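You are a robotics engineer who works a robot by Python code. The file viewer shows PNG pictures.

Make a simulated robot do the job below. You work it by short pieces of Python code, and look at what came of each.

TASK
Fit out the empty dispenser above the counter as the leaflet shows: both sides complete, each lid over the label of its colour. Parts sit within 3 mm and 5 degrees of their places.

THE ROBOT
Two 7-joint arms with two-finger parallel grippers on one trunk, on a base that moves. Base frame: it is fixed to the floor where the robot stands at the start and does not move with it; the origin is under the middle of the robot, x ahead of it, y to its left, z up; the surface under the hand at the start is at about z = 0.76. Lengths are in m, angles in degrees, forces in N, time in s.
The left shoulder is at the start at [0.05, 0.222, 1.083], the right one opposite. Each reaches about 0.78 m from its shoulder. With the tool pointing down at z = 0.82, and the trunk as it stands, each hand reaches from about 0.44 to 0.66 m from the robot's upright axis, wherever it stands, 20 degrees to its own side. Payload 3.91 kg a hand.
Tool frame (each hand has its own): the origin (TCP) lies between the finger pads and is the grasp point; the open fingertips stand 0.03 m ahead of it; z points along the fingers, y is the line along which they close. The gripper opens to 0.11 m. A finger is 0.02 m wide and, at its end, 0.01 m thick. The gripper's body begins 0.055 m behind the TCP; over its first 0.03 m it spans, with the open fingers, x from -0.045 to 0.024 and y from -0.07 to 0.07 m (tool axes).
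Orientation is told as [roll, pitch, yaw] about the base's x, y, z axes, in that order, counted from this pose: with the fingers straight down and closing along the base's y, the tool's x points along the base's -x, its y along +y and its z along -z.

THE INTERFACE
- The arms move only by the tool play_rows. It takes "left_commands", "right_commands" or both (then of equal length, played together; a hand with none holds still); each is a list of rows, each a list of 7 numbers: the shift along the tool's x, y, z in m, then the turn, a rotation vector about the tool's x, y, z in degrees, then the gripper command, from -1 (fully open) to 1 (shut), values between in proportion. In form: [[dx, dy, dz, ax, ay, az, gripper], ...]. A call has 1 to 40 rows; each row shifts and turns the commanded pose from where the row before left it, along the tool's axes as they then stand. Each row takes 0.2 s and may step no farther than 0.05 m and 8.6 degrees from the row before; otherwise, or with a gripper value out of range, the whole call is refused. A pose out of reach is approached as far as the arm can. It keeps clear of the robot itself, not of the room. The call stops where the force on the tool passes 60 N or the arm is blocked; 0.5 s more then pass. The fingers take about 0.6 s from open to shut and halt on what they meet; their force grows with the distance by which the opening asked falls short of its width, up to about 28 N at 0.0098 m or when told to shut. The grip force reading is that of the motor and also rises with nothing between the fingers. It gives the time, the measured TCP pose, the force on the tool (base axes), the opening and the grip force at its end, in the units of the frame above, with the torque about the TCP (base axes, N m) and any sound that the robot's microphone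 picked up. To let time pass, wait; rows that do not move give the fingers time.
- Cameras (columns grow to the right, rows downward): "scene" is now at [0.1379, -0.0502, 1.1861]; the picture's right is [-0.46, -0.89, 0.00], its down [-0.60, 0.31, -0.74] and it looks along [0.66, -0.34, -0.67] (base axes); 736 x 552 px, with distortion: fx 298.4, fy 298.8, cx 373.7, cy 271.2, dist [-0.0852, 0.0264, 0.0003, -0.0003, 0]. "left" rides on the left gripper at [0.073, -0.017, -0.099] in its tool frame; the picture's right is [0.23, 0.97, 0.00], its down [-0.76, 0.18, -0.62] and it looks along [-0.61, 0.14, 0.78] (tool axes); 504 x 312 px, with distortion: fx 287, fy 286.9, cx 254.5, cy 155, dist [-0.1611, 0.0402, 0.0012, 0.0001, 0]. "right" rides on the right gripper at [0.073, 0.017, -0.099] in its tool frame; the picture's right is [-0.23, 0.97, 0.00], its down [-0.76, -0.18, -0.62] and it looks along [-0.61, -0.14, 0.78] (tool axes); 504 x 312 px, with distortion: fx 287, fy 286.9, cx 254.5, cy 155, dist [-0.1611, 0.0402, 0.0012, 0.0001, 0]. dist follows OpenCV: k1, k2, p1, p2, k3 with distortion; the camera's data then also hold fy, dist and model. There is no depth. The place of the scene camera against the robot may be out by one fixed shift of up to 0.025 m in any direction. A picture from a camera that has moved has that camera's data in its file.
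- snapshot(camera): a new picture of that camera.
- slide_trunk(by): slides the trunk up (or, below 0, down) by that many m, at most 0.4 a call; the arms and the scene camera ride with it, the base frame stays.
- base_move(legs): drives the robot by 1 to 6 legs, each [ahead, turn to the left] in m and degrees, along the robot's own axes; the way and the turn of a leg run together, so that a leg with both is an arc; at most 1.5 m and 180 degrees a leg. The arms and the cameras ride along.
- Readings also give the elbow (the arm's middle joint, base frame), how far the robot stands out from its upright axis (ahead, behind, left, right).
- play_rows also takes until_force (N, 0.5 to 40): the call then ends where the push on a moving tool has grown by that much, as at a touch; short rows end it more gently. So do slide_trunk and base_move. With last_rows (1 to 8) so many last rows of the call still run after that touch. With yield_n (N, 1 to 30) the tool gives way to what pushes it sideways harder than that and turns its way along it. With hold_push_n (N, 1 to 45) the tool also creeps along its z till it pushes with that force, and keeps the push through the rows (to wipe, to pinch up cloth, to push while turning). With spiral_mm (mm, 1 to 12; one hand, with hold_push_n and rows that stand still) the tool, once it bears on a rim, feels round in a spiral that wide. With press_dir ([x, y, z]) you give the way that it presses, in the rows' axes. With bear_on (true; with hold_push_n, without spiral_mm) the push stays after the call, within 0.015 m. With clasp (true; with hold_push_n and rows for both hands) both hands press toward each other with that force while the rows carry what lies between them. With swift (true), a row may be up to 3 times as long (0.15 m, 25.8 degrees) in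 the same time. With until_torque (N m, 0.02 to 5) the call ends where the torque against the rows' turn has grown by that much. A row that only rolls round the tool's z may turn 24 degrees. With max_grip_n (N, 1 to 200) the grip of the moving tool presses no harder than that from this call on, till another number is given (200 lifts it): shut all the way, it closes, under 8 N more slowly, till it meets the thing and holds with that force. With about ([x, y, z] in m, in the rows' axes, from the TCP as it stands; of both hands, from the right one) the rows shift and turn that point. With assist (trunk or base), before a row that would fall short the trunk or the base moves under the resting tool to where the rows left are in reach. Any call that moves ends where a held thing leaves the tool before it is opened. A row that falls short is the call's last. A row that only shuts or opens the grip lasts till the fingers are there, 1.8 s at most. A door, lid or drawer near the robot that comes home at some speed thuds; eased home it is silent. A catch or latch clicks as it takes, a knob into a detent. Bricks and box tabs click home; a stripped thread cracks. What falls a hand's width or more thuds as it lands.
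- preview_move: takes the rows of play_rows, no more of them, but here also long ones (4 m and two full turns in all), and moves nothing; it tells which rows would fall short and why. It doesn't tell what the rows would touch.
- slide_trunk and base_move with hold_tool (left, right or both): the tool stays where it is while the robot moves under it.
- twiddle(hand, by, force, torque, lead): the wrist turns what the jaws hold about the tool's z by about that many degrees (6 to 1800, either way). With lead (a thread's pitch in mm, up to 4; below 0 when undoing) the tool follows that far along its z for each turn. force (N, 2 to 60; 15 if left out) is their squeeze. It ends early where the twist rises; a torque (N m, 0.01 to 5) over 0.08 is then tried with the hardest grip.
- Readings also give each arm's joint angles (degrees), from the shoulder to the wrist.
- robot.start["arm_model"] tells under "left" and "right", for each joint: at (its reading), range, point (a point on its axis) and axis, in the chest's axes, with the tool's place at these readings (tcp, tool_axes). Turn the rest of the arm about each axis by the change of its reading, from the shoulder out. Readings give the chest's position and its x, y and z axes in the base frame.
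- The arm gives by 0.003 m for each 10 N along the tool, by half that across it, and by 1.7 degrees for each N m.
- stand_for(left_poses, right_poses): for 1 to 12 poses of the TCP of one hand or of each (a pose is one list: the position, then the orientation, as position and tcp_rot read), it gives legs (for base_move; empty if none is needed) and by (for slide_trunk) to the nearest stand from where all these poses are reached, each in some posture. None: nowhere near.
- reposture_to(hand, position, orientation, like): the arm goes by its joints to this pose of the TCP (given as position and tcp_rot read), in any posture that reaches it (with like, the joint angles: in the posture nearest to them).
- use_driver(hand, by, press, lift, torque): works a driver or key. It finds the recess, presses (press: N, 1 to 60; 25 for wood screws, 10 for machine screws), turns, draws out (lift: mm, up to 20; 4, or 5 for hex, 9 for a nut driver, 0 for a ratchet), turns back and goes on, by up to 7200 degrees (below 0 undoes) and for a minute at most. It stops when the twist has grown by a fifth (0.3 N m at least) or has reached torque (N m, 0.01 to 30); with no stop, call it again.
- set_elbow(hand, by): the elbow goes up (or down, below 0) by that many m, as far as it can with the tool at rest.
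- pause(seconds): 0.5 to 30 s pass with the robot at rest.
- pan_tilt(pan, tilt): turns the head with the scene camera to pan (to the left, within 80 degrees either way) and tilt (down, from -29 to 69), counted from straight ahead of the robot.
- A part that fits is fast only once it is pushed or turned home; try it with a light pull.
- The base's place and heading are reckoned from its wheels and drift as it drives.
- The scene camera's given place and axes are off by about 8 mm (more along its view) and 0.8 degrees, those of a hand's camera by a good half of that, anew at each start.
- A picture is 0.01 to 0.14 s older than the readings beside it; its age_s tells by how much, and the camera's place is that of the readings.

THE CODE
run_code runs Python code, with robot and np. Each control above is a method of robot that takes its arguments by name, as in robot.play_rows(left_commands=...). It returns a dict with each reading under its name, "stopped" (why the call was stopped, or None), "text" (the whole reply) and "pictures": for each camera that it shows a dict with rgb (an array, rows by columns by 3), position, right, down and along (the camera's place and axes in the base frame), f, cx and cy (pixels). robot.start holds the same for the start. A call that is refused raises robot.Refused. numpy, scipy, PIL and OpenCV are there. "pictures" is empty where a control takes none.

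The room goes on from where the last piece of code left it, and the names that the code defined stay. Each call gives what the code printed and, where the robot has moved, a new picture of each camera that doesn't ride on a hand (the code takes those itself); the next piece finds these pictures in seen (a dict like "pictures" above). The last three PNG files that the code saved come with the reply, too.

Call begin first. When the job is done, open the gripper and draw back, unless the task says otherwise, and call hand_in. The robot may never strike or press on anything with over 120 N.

Request:
begin()

```text
The code runs in /workdir/runs/start0.
t: 0.0
left_position: [0.4009, -0.0501, 1.0367]
left_tcp_rot: [0.0, 0.0, -0.1]
left_wrist_force: [0.5, 0.4, -0.7]
left_torque: [-0.03, -0.04, -0.01]
left_grip_width: 0.1101
left_finger_force: 0.0
left_joint angles: [108.6, 4.6, -85.4, 82.5, -72.2, 98.2, -100.0]
left_elbow: [0.3322, 0.2266, 1.1783]
right_position: [0.2993, -0.2691, 1.0134]
right_tcp_rot: [0.1, 0.1, 0.0]
right_wrist_force: [0.2, 0.1, 0.7]
right_torque: [-0.02, -0.01, 0.04]
right_grip_width: 0.1101
right_finger_force: 0.1
right_joint angles: [-11.8, 120.0, 29.1, 130.6, -58.0, 81.9, -130.9]
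right_elbow: [0.0986, -0.4751, 1.235]
trunk travel left (down, up): [-0.325, 0.157]
robot x, y, heading: [-0.001, -0.0034, -0.0]
stands out: [0.445, 0.293, 0.293, 0.548]
chest position: [0.001, 0.0011, 1.0832]
chest axes: [[1.0, 0.0, 0.0], [0.0, 1.0, 0.0], [0.0, 0.0, 1.0]]
head pan, tilt: [-27.1, 42.0]
at 0 s; pictures: scene
```

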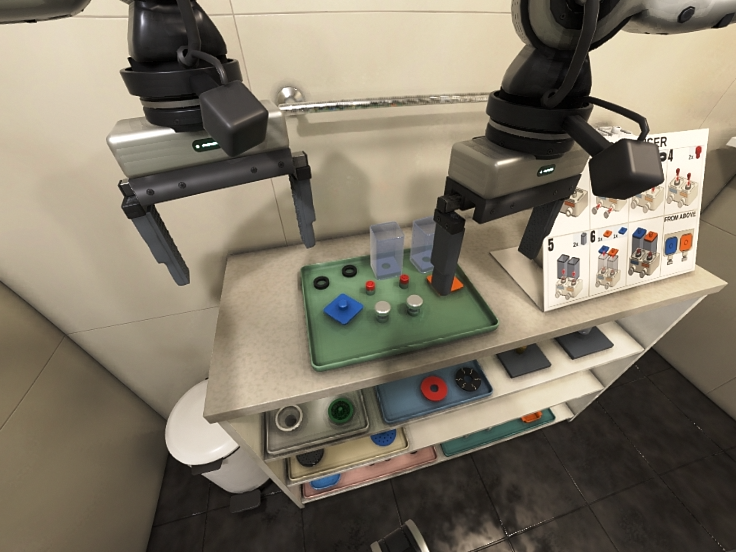

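```python
import numpy as np, cv2, json
from PIL import Image
def save(p,name,scale=1):
    im=Image.fromarray(p['rgb'])
    if scale!=1: im=im.resize((int(im.width*scale),int(im.height*scale)),Image.LANCZOS)
    im.save(name)
print(robot.start.keys())
print(robot.start['arm_model'])
print({k:(v if k!='rgb' else v.shape) for k,v in robot.start['pictures']['scene'].items()})
for c in ['left','right']:
    r=robot.snapshot(camera=c)
    print(r['text'])
    save(r['pictures'][c],c+'.png',2)
save(robot.start['pictures']['scene'],'scene.png',2)
```

```text
dict_keys(['stopped', 'text', 't', 'left_position', 'left_tcp_rot', 'left_wrist_force', 'left_torque', 'left_grip_width', 'left_finger_force', 'left_joint angles', 'left_elbow', 'right_position', 'right_tcp_rot', 'right_wrist_force', 'right_torque', 'right_grip_width', 'right_finger_force', 'right_joint angles', 'right_elbow', 'trunk travel left (down, up)', 'robot x, y, heading', 'stands out', 'chest position', 'chest axes', 'head pan, tilt', 'pictures', 'arm_model'])
{'left': {'at': [108.63, 4.56, -85.35, 82.49, -72.22, 98.22, -100.02], 'range': [[-66.0, 170.0], [-23.0, 147.0], [-147.0, 147.0], [2.0, 144.0], [-164.0, 164.0], [-115.0, 115.0], [-172.0, 172.0]], 'point': [[0.05, 0.1578, 0.0], [0.05, 0.2222, 0.0], [0.1343, 0.2293, 0.0284], [0.3321, 0.226, 0.0968], [0.3666, 0.1404, 0.116], [0.4003, -0.0505, 0.144], [0.4003, -0.0505, 0.089]], 'axis': [[0.0, -1.0, 0.0], [-0.3194, 0.0, 0.9476], [-0.9446, -0.0795, -0.3184], [0.3245, -0.0808, -0.9424], [-0.1722, 0.9746, -0.1428], [0.9847, 0.174, 0.0001], [-0.0001, -0.0001, 1.0]], 'slides': [False, False, False, False, False, False, False], 'tcp': [0.4003, -0.0505, -0.046], 'tool_axes': [[-1.0, 0.0001, -0.0001], [0.0001, 1.0, 0.0001], [0.0001, 0.0001, -1.0]]}, 'right': {'at': [-11.78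, 119.99, 29.12, 130.57, -58.02, 81.89, -130.9], 'range': [[-66.0, 170.0], [-23.0, 147.0], [-147.0, 147.0], [2.0, 144.0], [-164.0, 164.0], [-115.0, 115.0], [-172.0, 172.0]], 'point': [[0.05, -0.1578, 0.0], [0.05, -0.2222, 0.0], [0.0591, -0.2996, 0.0437], [0.0992, -0.4751, 0.1503], [0.1728, -0.4162, 0.1479], [0.2998, -0.2697, 0.1204], [0.2998, -0.2696, 0.0654]], 'axis': [[0.0, -1.0, 0.0], [-0.979, 0.0, 0.2041], [0.102, -0.8661, 0.4893], [-0.322, 0.4366, 0.84], [0.6487, 0.748, -0.1402], [-0.7555, 0.6552, 0.0003], [0.0004, 0.0009, -1.0]], 'slides': [False, False, False, False, False, False, False], 'tcp': [0.2999, -0.2695, -0.0696], 'tool_axes': [[-1.0, 0.0006, -0.0003], [0.0006, 1.0, 0.0009], [0.0004, 0.0009, -1.0]]}}
{'position': array([ 0.1379, -0.0502,  1.1861]), 'right': array([-0.456, -0.89 ,  0.   ]), 'down': array([-0.5956,  0.3052, -0.743 ]), 'along': array([ 0.6613, -0.3388, -0.6693]), 'f': 298.4, 'cx': 373.7, 'cy': 271.2, 'fy': 298.8, 'dist': array([-0.0852,  0.0264,  0.0003, -0.0003,  0.    ]), 'model': 'radial', 'age_s': 0.054, 'rgb': (552, 736, 3)}
taken
taken
at 0 s; pictures: left.png, right.png, scene.png
```

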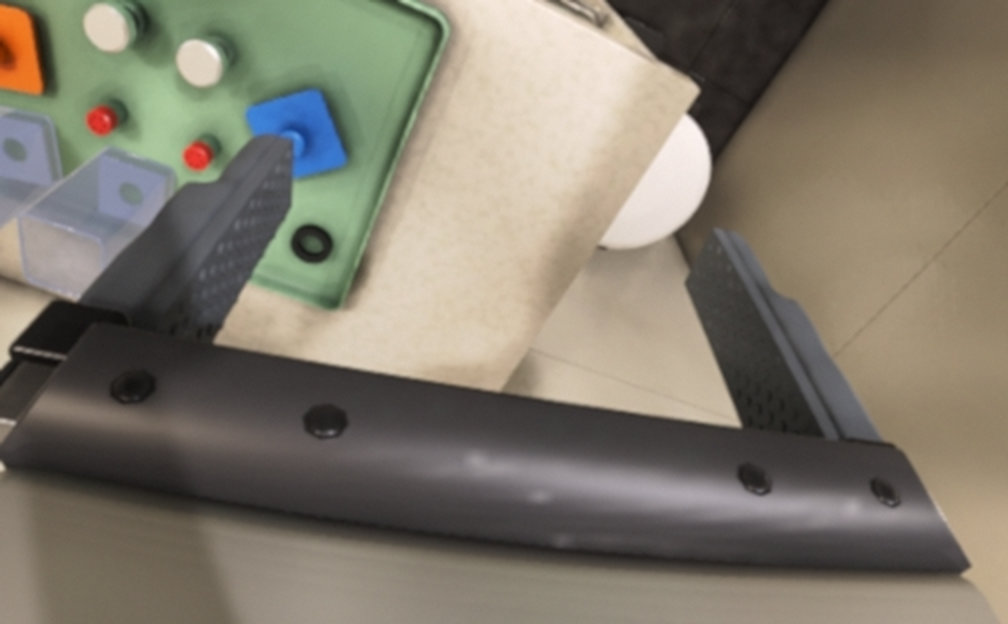

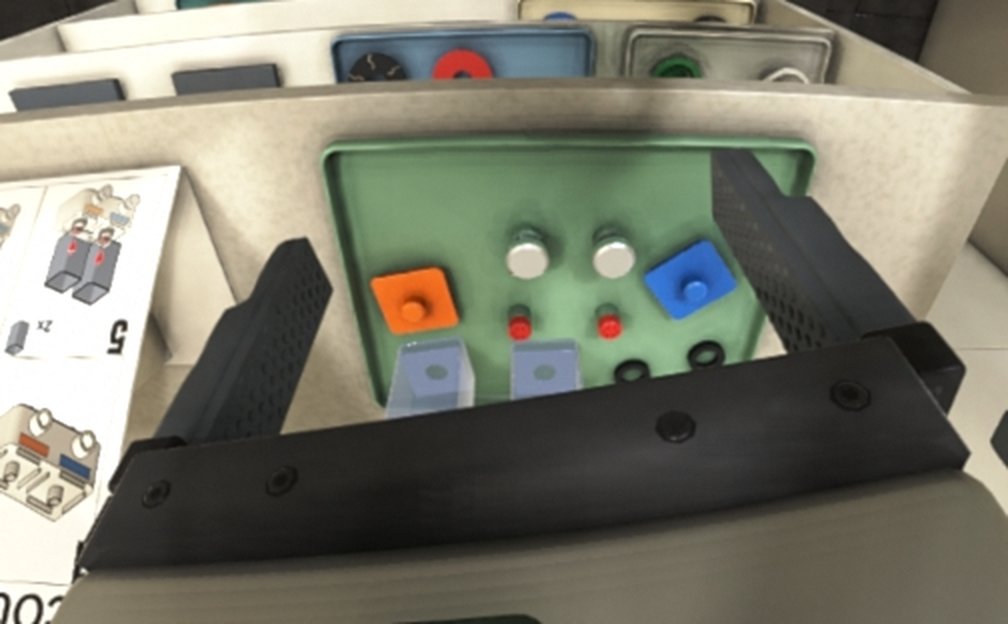

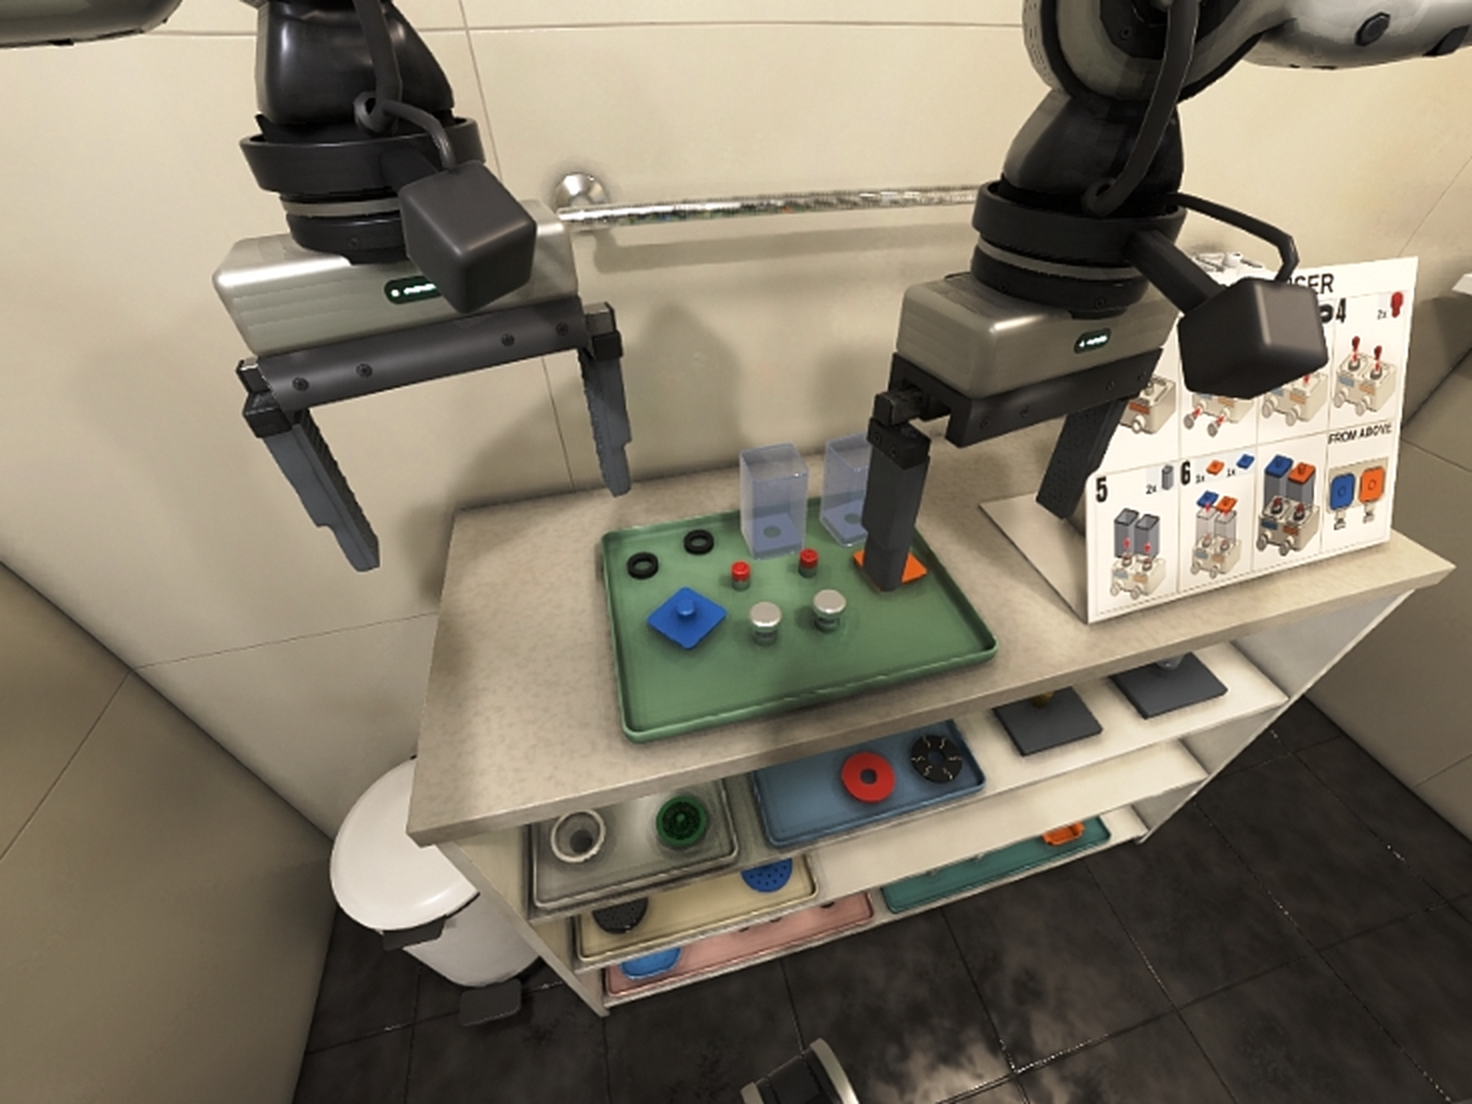

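```python
from scipy.spatial.transform import Rotation as Rot
R0=np.diag([-1.,1,-1])
def rpy2R(rpy): return Rot.from_euler('xyz',rpy,degrees=True).as_matrix()@R0
def R2rpy(R): return Rot.from_matrix(R@R0).as_euler('xyz',degrees=True)
S={'r':robot.start}
def upd(r):
    if 'left_position' in r: S['r']=r
    return r
def pose(h):
    r=S['r']; return np.array(r[h+'_position'],float), rpy2R(r[h+'_tcp_rot'])
def K_of(p): return np.array([[p['f'],0,p['cx']],[0,p.get('fy',p['f']),p['cy']],[0,0,1.]])
def Rc_of(p): return np.array([p['right'],p['down'],p['along']]).T
def ray(p,u,v):
    x=cv2.undistortPointsIter(np.array([[[u,v]]],float),K_of(p),np.array(p['dist'],float),None,None,(cv2.TERM_CRITERIA_COUNT|cv2.TERM_CRITERIA_EPS,100,1e-9))[0,0]
    d=Rc_of(p)@np.array([x[0],x[1],1.]); return np.array(p['position'],float), d/np.linalg.norm(d)
def onz(p,u,v,z):
    o,d=ray(p,u,v); return o+d*(z-o[2])/d[2]
def onplane(p,u,v,p0,n):
    o,d=ray(p,u,v); return o+d*np.dot(np.array(p0)-o,n)/np.dot(d,n)
def proj(p,X):
    X=np.atleast_2d(np.array(X,float)); Xc=(X-np.array(p['position']))@Rc_of(p)
    uv,_=cv2.projectPoints(Xc,np.zeros(3),np.zeros(3),K_of(p),np.array(p['dist'],float)); return uv[:,0]
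def tri(obs):
    A=np.zeros((3,3));b=np.zeros(3);rs=[]
    for p,u,v in obs:
        o,d=ray(p,u,v); M=np.eye(3)-np.outer(d,d); A+=M;b+=M@o; rs.append((o,M))
    X=np.linalg.solve(A,b); return X,[float(np.linalg.norm(M@(X-o))) for o,M in rs]
def crop(p,box,name,s=4):
    im=Image.fromarray(p['rgb']).crop(box); im=im.resize((im.width*s,im.height*s),Image.BICUBIC); im.save(name)
def snap(c):
    return robot.snapshot(camera=c)['pictures'][c]
np.set_printoptions(precision=4,suppress=True)
r=upd(robot.pan_tilt(pan=-50,tilt=15)); print(r['text'])
p=snap('scene'); save(p,'a.png',2)
r=upd(robot.pan_tilt(pan=0,tilt=5))
p=snap('scene'); save(p,'b.png',2)
```

```text
t: 1.3
left_position: [0.4009, -0.0501, 1.0367]
left_tcp_rot: [0.0, 0.0, -0.1]
left_wrist_force: [-0.3, -0.3, 0.1]
left_torque: [0.02, 0.0, 0.01]
left_grip_width: 0.1101
left_finger_force: 0.0
left_joint angles: [108.6, 4.6, -85.4, 82.5, -72.2, 98.2, -100.0]
left_elbow: [0.3322, 0.2266, 1.1783]
right_position: [0.2993, -0.2691, 1.0134]
right_tcp_rot: [0.1, 0.1, 0.0]
right_wrist_force: [-0.1, 0.0, 0.6]
right_torque: [-0.02, 0.0, 0.0]
right_grip_width: 0.1101
right_finger_force: 0.1
right_joint angles: [-11.8, 120.0, 29.1, 130.6, -58.0, 81.9, -130.9]
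right_elbow: [0.0986, -0.4751, 1.235]
trunk travel left (down, up): [-0.325, 0.157]
robot x, y, heading: [-0.001, -0.0034, -0.0]
stands out: [0.445, 0.293, 0.293, 0.548]
chest position: [0.001, 0.0011, 1.0832]
chest axes: [[1.0, 0.0, 0.0], [0.0, 1.0, 0.0], [0.0, 0.0, 1.0]]
head pan, tilt: [-50.0, 15.0]
at 3 s; pictures: scene, a.png, b.png
```

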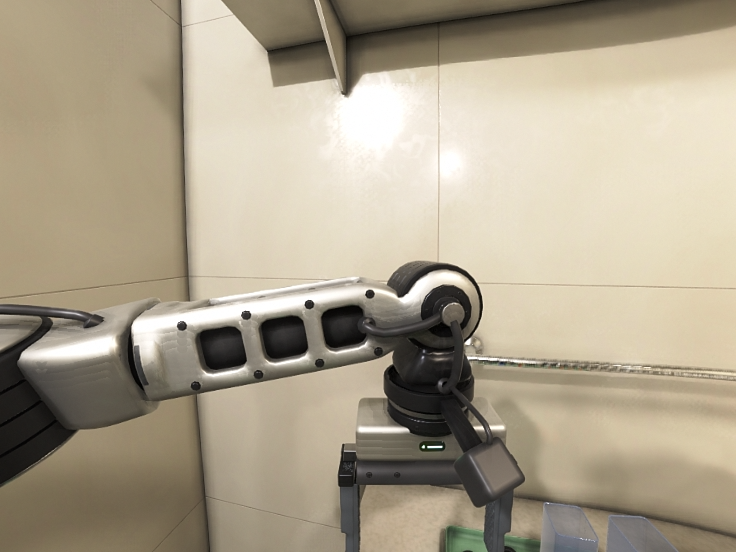

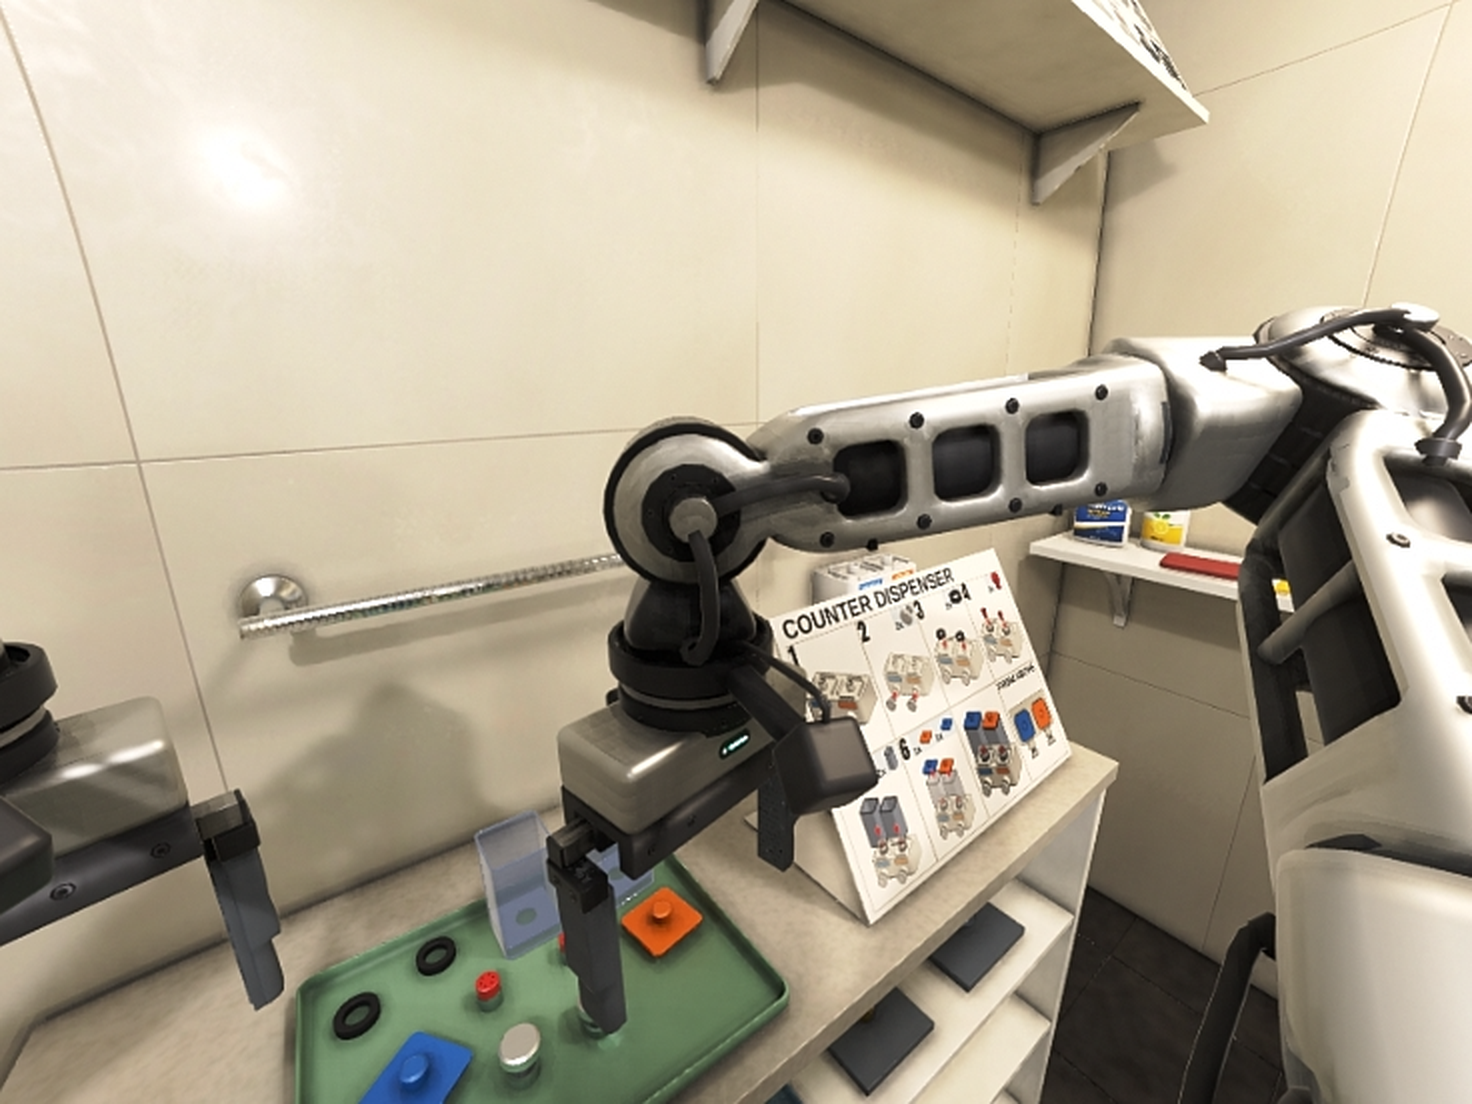

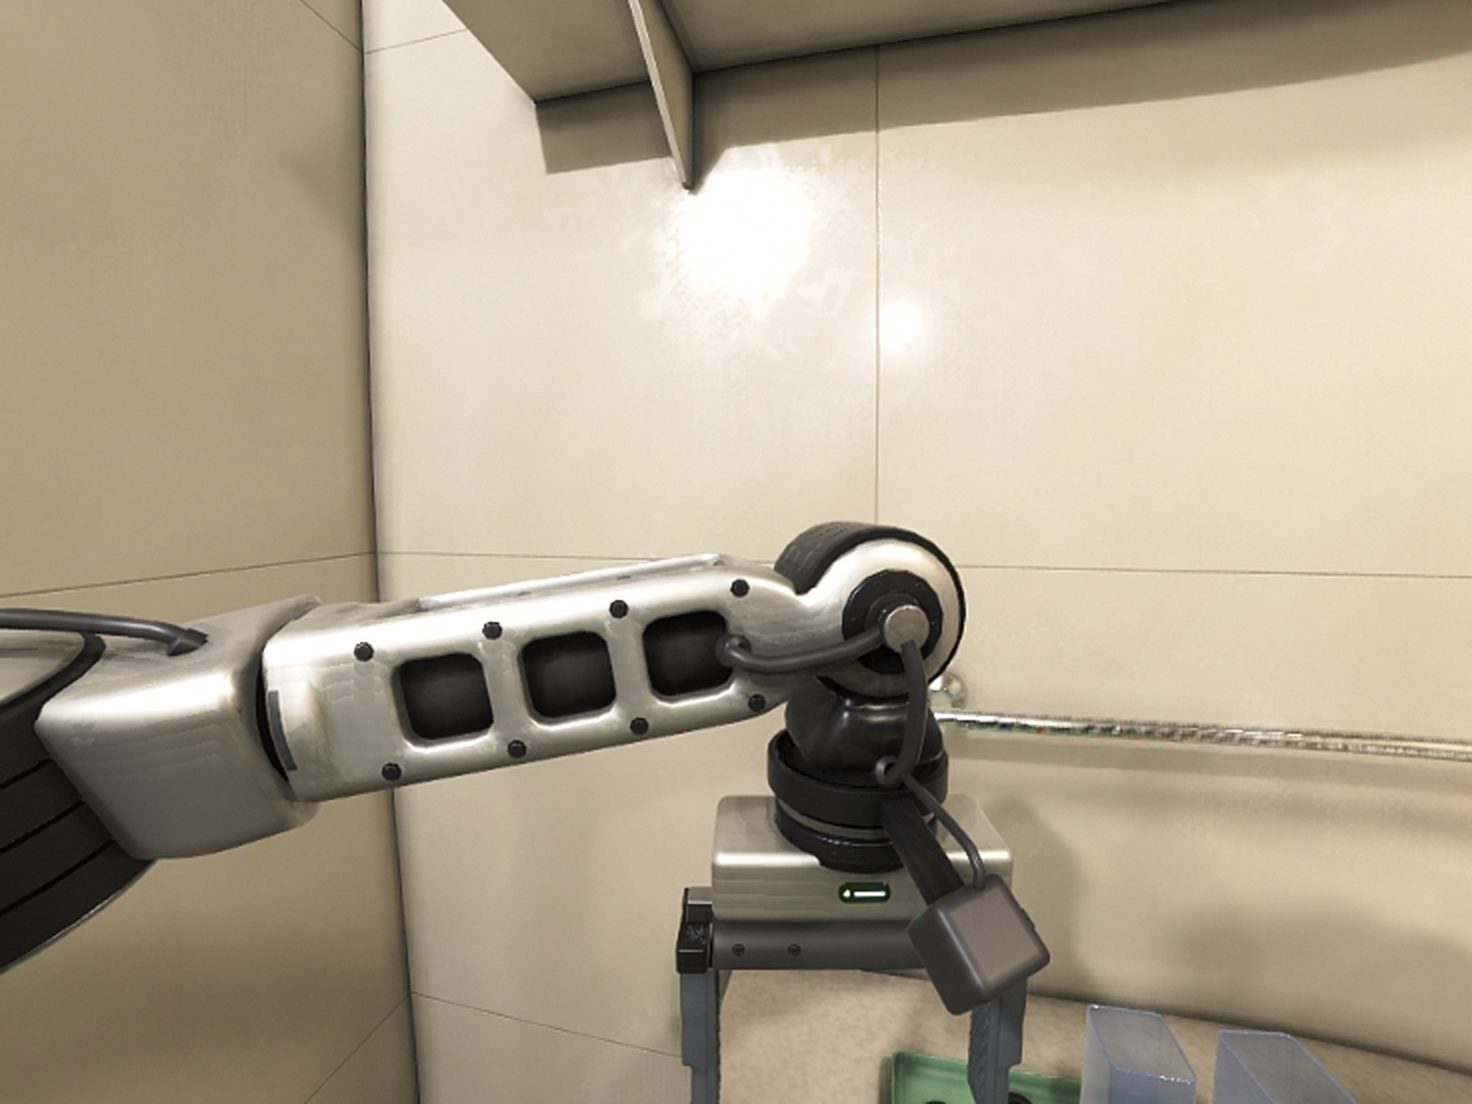

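```python
p0=robot.start['pictures']['scene']
for n,(u,v) in dict(cFL=(204,416),cBL=(228,256),cFR=(727,284),trFL=(314,371),trFR=(498,325),trBL=(301,268),lfL=(544,311),lfR=(695,270),lfB=(490,252),ring1=(321,283),ring2=(349,271),blue=(343,310),b1=(382,318),b2=(414,311),pin1=(370,292),pin2=(404,285),t1=(386,266),t2=(426,260),org=(445,284)).items():
    print(n,onz(p0,u,v,0.76))
r=upd(robot.pan_tilt(pan=-80,tilt=40))
p=snap('scene'); save(p,'a.png',2)
r=upd(robot.pan_tilt(pan=70,tilt=40))
p=snap('scene'); save(p,'b.png',2)
r=upd(robot.pan_tilt(pan=-40,tilt=30))
```

```text
cFL [0.3952 0.0898 0.76  ]
cBL [0.759  0.0096 0.76  ]
cFR [ 0.1705 -0.9336  0.76  ]
trFL [ 0.3935 -0.0758  0.76  ]
trFR [ 0.3278 -0.3995  0.76  ]
trBL [ 0.6401 -0.1302  0.76  ]
lfL [ 0.3104 -0.5031  0.76  ]
lfR [ 0.2259 -0.9258  0.76  ]
lfB [ 0.4948 -0.5376  0.76  ]
ring1 [ 0.576  -0.1533  0.76  ]
ring2 [ 0.5835 -0.2192  0.76  ]
blue [ 0.4888 -0.1655  0.76  ]
b1 [ 0.4389 -0.2214  0.76  ]
b2 [ 0.4262 -0.2823  0.76  ]
pin1 [ 0.5075 -0.2313  0.76  ]
pin2 [ 0.4936 -0.3016  0.76  ]
t1 [ 0.5617 -0.2974  0.76  ]
t2 [ 0.5389 -0.3868  0.76  ]
org [ 0.4576 -0.378   0.76  ]
at 10 s; pictures: scene, a.png, b.png
```

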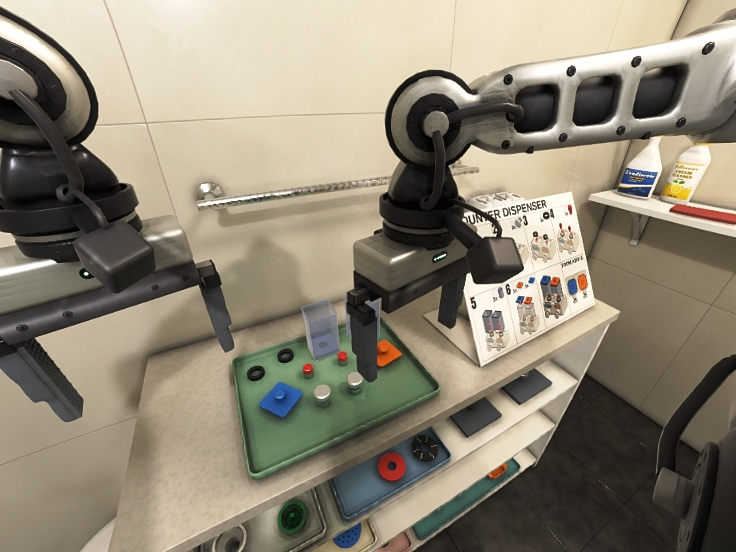

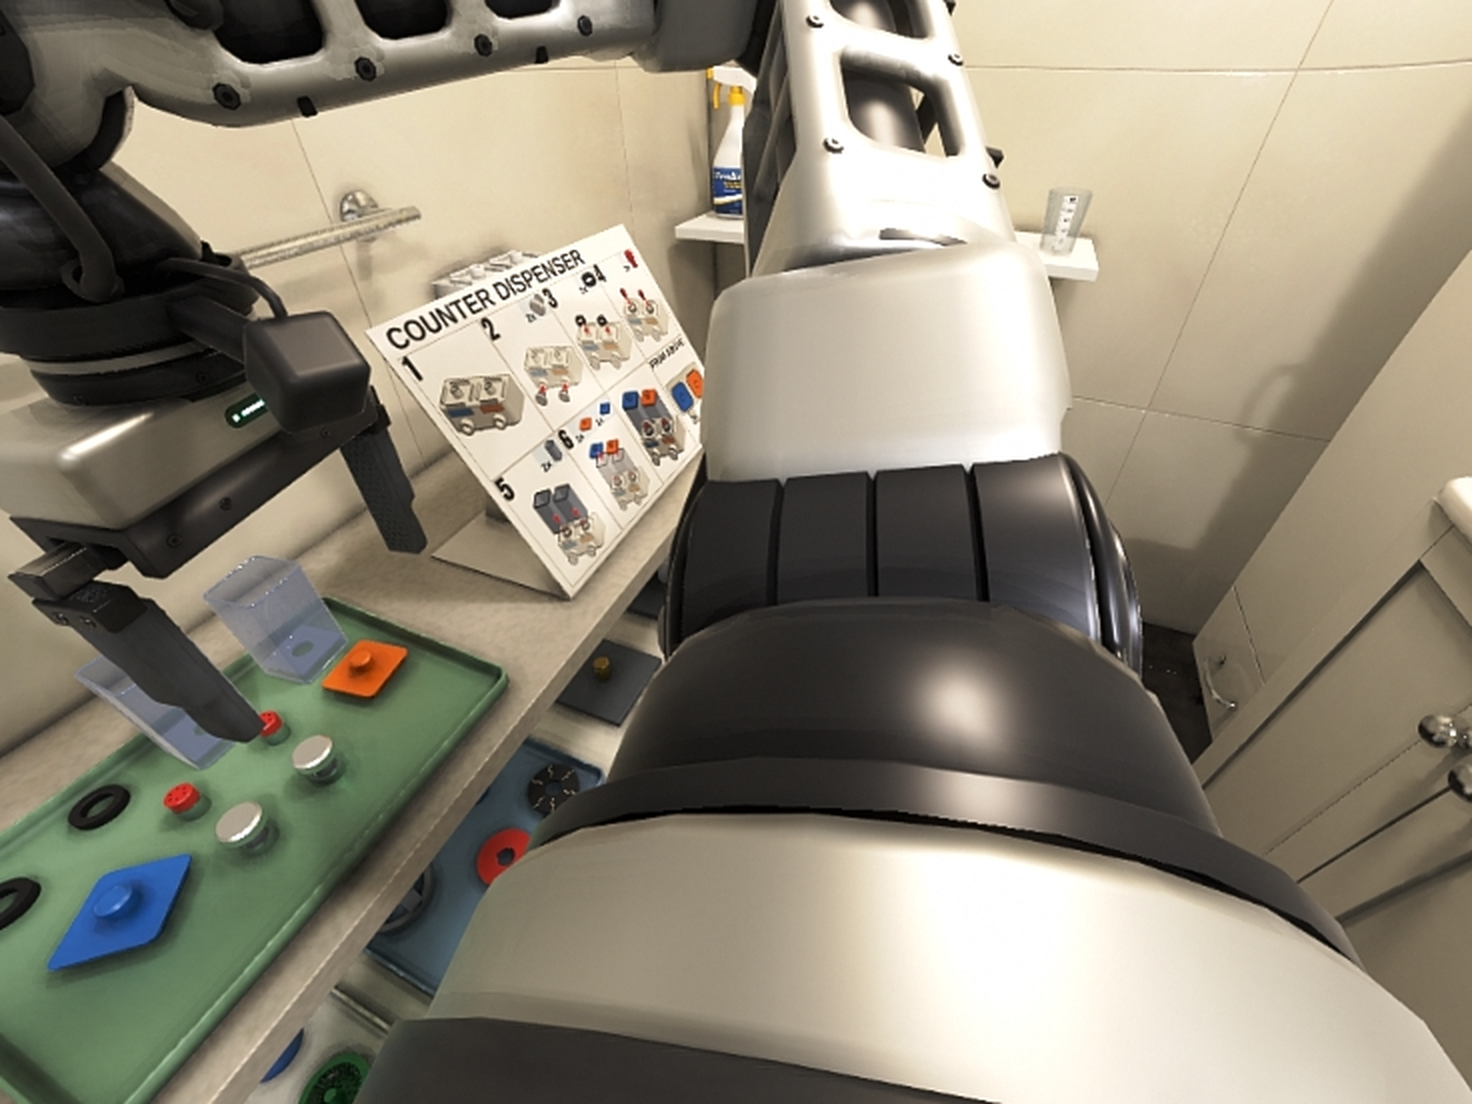

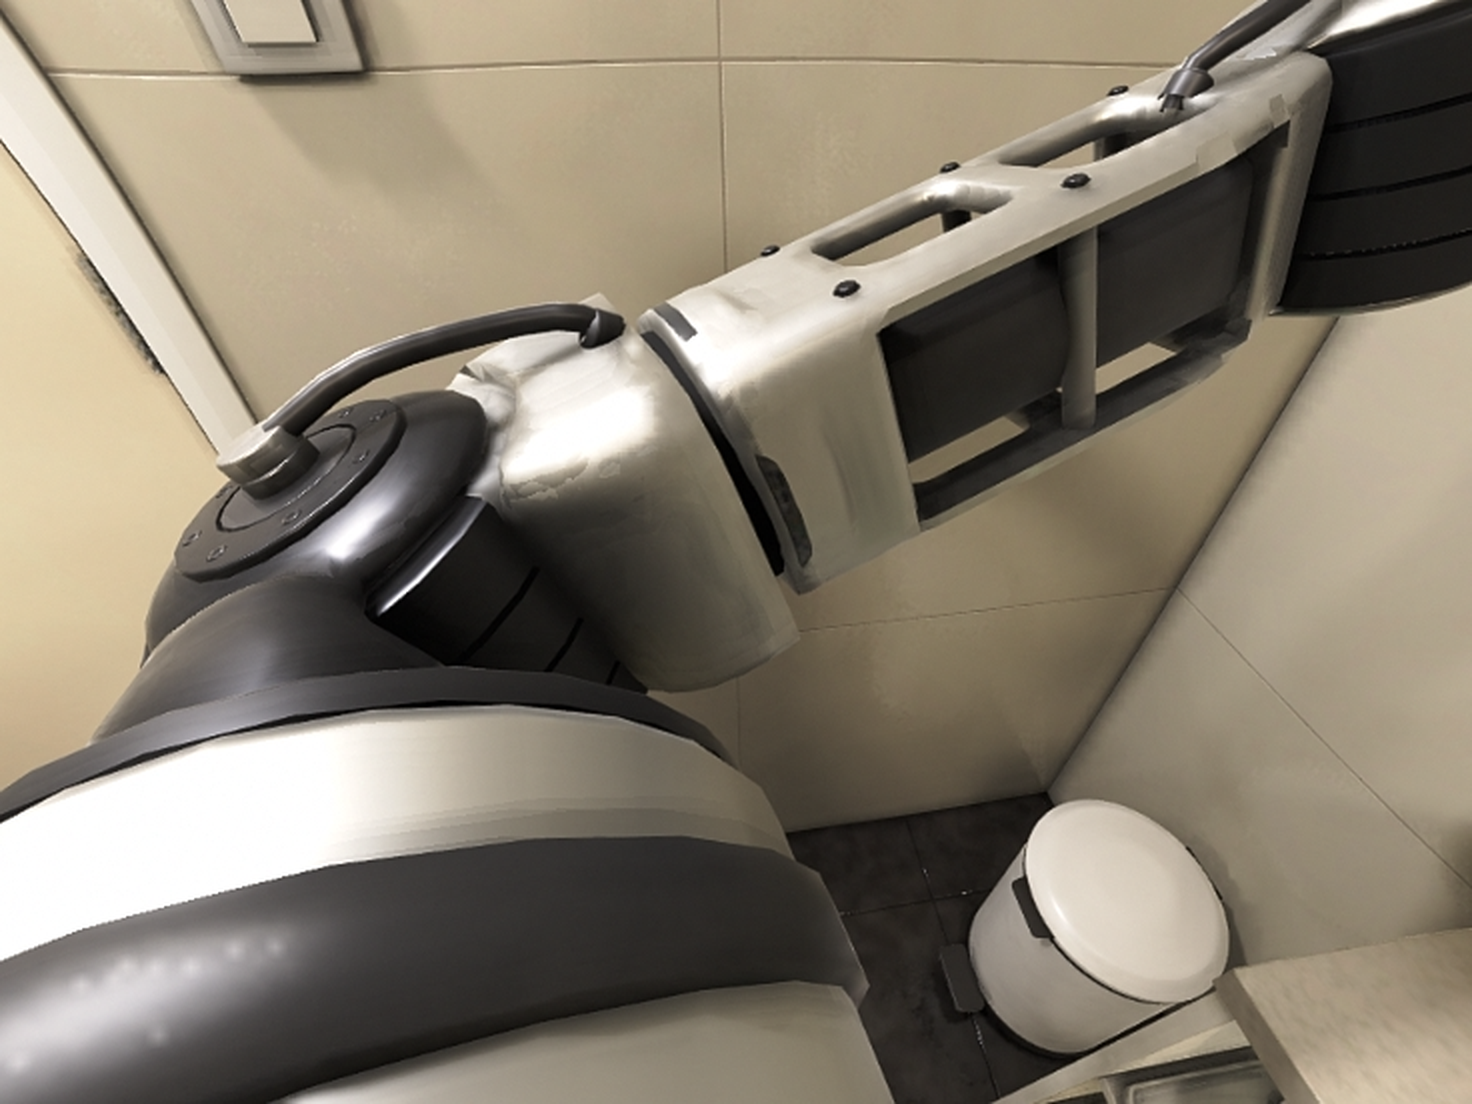

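```python
pA=seen['scene']
r=upd(robot.slide_trunk(by=0.15)); print(r['text'])
r=upd(robot.pan_tilt(pan=-55,tilt=35))
pB=snap('scene'); save(pB,'a.png',2)
```

```text
t: 12.3
left_position: [0.4008, -0.0517, 1.1864]
left_tcp_rot: [0.0, 0.0, -0.1]
left_wrist_force: [0.9, 0.1, 0.0]
left_torque: [0.0, 0.0, 0.02]
left_grip_width: 0.1101
left_finger_force: 0.1
left_joint angles: [108.8, 4.5, -85.4, 82.4, -72.1, 98.2, -100.1]
left_elbow: [0.3317, 0.2261, 1.332]
right_position: [0.2998, -0.2685, 1.1625]
right_tcp_rot: [0.1, 0.1, 0.0]
right_wrist_force: [0.0, -0.1, -0.3]
right_torque: [0.03, -0.01, -0.02]
right_grip_width: 0.1101
right_finger_force: 0.0
right_joint angles: [-11.8, 120.0, 29.2, 130.5, -57.9, 82.0, -130.9]
right_elbow: [0.0981, -0.4755, 1.3809]
trunk travel left (down, up): [-0.475, 0.007]
robot x, y, heading: [-0.001, -0.0034, -0.0]
stands out: [0.445, 0.293, 0.293, 0.548]
chest position: [-0.0001, 0.0001, 1.2321]
chest axes: [[1.0, 0.0, -0.0001], [0.0, 1.0, 0.0001], [0.0001, -0.0001, 1.0]]
head pan, tilt: [-40.0, 30.0]
at 13 s; pictures: scene, a.png
```

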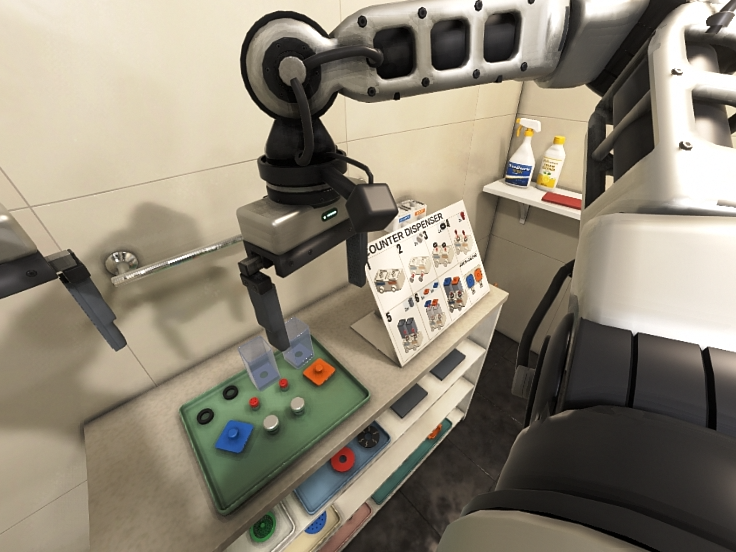

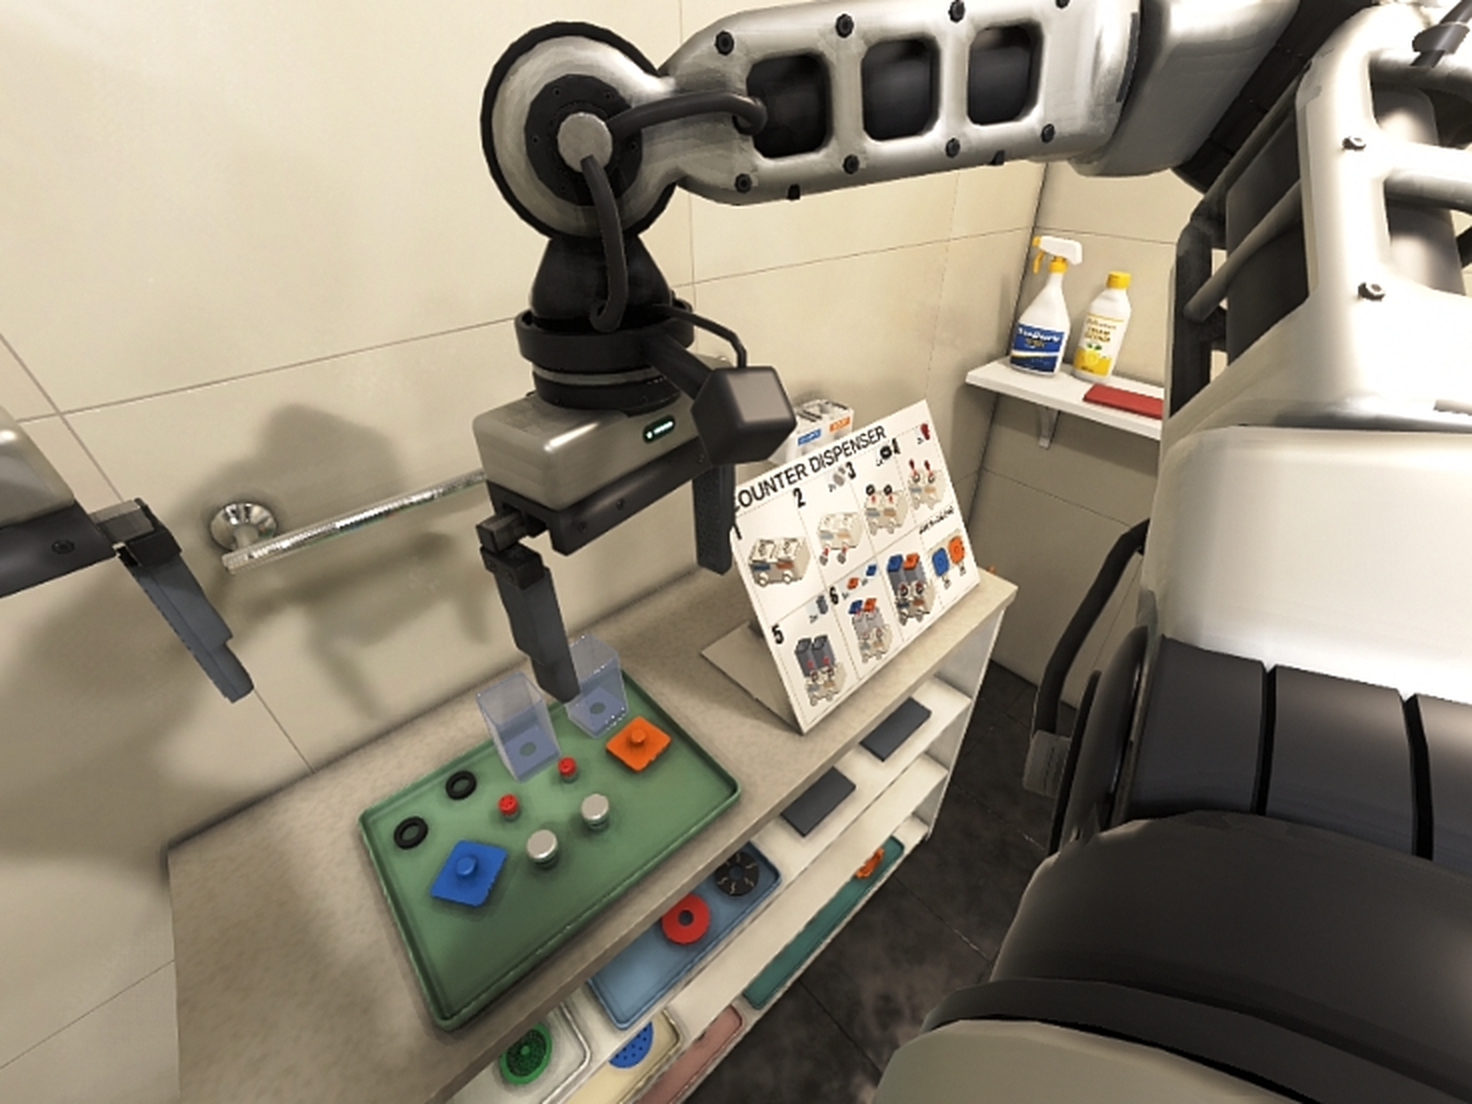

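```python
PSI=-12.4
def Rz(a): return Rot.from_euler('z',a,degrees=True).as_matrix()
def Ry(a): return Rot.from_euler('y',a,degrees=True).as_matrix()
def Rx(a): return Rot.from_euler('x',a,degrees=True).as_matrix()
def W(u,v,z): return Rz(PSI)@np.array([u,v,z],float)
def U(X): return Rz(-PSI)@np.array(X,float)
for n,o in dict(lfTR=[(p0,709,128),(pB,463.5,200),(pA,571,192)],lfBL=[(p0,544,311),(pB,402,367),(pA,481,367)],lfBR=[(p0,695,270),(pB,490,290),(pA,594,304)],railL=[(p0,280,108),(pB,113,282),(pA,198,205)],flange=[(p0,290,97),(pB,122,263),(pA,209,192)],cFR=[(p0,727,284),(pB,508.5,294),(pA,620,311)],cBL=[(p0,228,256),(pB,84,425),(pA,149,357)],disp=[(pB,413,202),(pA,503,194)]).items():
    X,e=tri(o); print(n,X,U(X),np.round(e,4))
def rows_to(P,R,P1,R1,g,step=0.04,ang=7.5,n=None):
    rv=Rot.from_matrix(R.T@R1).as_rotvec(degrees=True)
    N=n or int(max(1,np.ceil(np.linalg.norm(P1-P)/step),np.ceil(np.linalg.norm(rv)/ang)))
    rows=[];Rk=R.copy();dR=Rot.from_rotvec(rv/N,degrees=True).as_matrix()
    for i in range(N):
        d=Rk.T@((P1-P)/N); rows.append([*map(float,d),*map(float,rv/N),float(g)]); Rk=Rk@dR
    return rows
G={'left':-1.0,'right':-1.0}
def brief(h,r=None):
    r=r or S['r']
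    print(h,'t',r['t'],'U',U(r[h+'_position']),'rpy',r[h+'_tcp_rot'],'F',r[h+'_wrist_force'],'T',r[h+'_torque'],'w',r[h+'_grip_width'],'gf',r[h+'_finger_force'],'stop',r['stopped'])
def path_rows(h,wps,g=None,step=0.04,ang=7.5):
    P,R=pose(h); g=G[h] if g is None else g; rows=[]
    for P1,R1 in wps:
        P1=np.array(P1,float); R1=R if R1 is None else R1
        rows+=rows_to(P,R,P1,R1,g,step,ang); P,R=P1,R1
    return rows
def prev(h,wps,**k):
    r=robot.preview_move(**{h+'_commands':path_rows(h,wps,**k)}); print(r['text']); return r
def go(h,wps,g=None,step=0.04,ang=7.5,quiet=False,**k):
    if g is not None: G[h]=g
    rows=path_rows(h,wps,g,step,ang)
    for i in range(0,len(rows),40):
        r=upd(robot.play_rows(**{h+'_commands':rows[i:i+40]},**k))
        if r['stopped']: break
    if not quiet: brief(h)
    ex=[l for l in r['text'].split('\n') if not any(l.startswith(s) for s in ['t:','left_','right_','trunk travel','robot x','stands out','chest ','head pan'])]
    if ex: print(ex)
    return r
def TR(yaw=0,pitch=0,roll=0): # orientation in counter frame
    return Rz(PSI+yaw)@Ry(pitch)@Rx(roll)@R0
print(U(pose('right')[0]),U(pose('left')[0]))
```

```text
lfTR [ 0.3677 -0.9226  1.0251] [ 0.5572 -0.8221  1.0251] [0.0029 0.0031 0.0022]
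lfBL [ 0.3053 -0.4935  0.7681] [ 0.4041 -0.4164  0.7681] [0.0017 0.0011 0.0011]
lfBR [ 0.2229 -0.8924  0.7742] [ 0.4093 -0.8237  0.7742] [0.0019 0.0014 0.0028]
railL [ 0.6669 -0.1539  1.07  ] [ 0.6843 -0.0071  1.07  ] [0.001  0.0001 0.0008]
flange [ 0.7052 -0.1824  1.0772] [ 0.728  -0.0267  1.0772] [0.0018 0.0013 0.0009]
cFR [ 0.1691 -0.9123  0.7704] [ 0.3611 -0.8547  0.7704] [0.0006 0.0012 0.0007]
cBL [0.775  0.0109 0.7486] [0.7546 0.1771 0.7486] [0.0003 0.0002 0.0005]
disp [ 0.5433 -0.9332  0.9745] [ 0.731  -0.7948  0.9745] [0.0081 0.0081]
[ 0.3522 -0.1976  1.1632] [0.4016 0.0372 1.1873]
at 13 s; pictures: none, as the robot has not moved
```

```python
wps=[(W(0.36,-0.40,1.10),TR(0,-15)),(W(0.38,-0.52,1.00),TR(-5,-30))]
prev('right',wps)
```

```text
every row is in reach
at 13 s; pictures: scene
```

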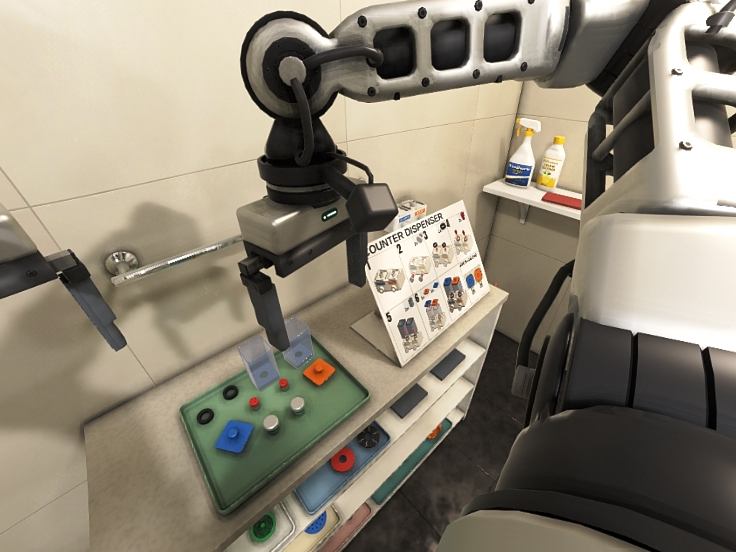

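```python
def hs(h,name=None,s=3):
    p=snap(h)
    if name:
        im=Image.fromarray(p['rgb'][::-1,::-1]); im=im.resize((im.width*s,im.height*s),Image.BICUBIC); im.save(name)
    return p
r=go('right',wps)
pl1=hs('right','a.png')
```

```text
right t 16.6 U [ 0.3781 -0.5207  1.0006] rpy [0.2, -30.0, -17.6] F [-0.4, 0.9, -0.4] T [0.0, -0.02, 0.0] w 0.1101 gf 0.1 stop None
["right joints allow a turn about the tool's z of: [360.0, 0.0]"]
at 17 s; pictures: scene, a.png
```

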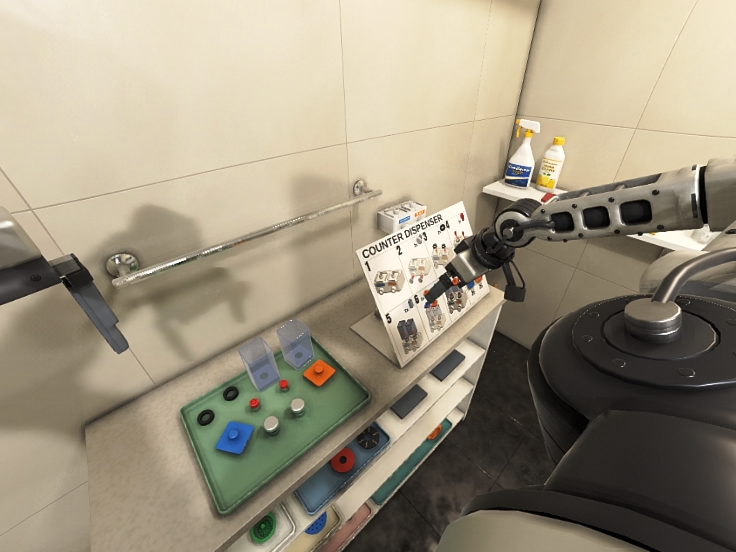

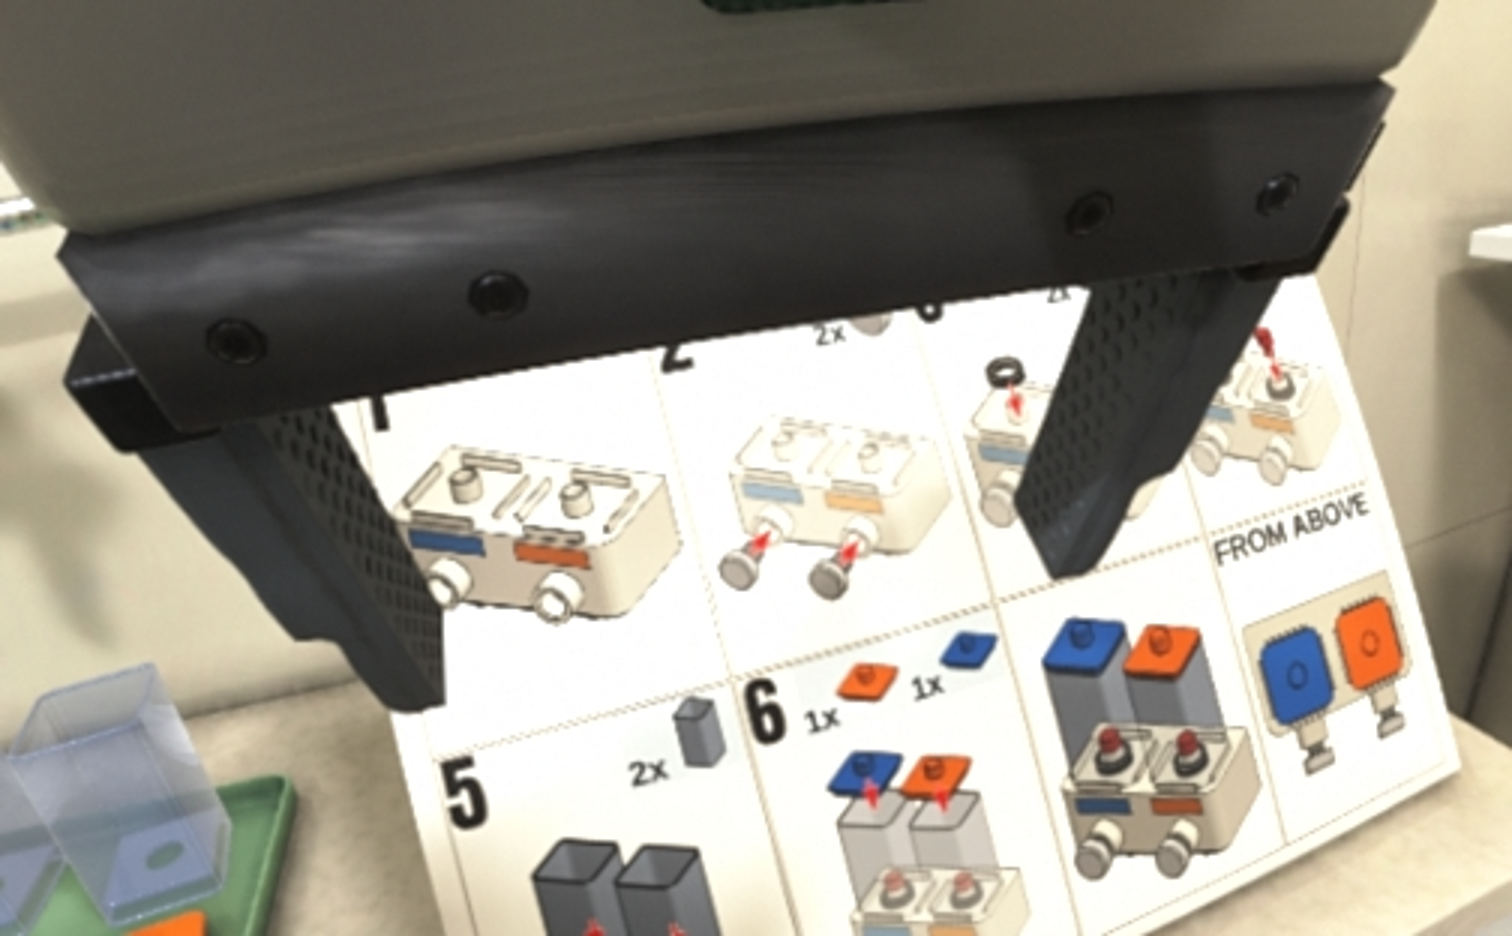

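```python
r=go('right',[(W(0.445,-0.60,1.00),TR(-20,-42))])
pl2=hs('right','a.png')
r=go('right',[(W(0.39,-0.58,0.92),TR(-20,-35))])
pl3=hs('right','b.png')
```

```text
right t 17.7 U [ 0.4447 -0.5987  0.9986] rpy [-0.3, -42.2, -32.3] F [-0.5, 1.4, 0.1] T [-0.01, 0.01, 0.03] w 0.1101 gf 0.1 stop None
["right joints allow a turn about the tool's z of: [340.0, -20.0]"]
right t 18.7 U [ 0.3886 -0.5828  0.9232] rpy [0.4, -35.2, -32.6] F [-0.3, -0.5, 0.9] T [0.0, -0.03, -0.01] w 0.1101 gf 0.1 stop None
["right joints allow a turn about the tool's z of: [360.0, -90.0]"]
at 19 s; pictures: scene, a.png, b.png
```

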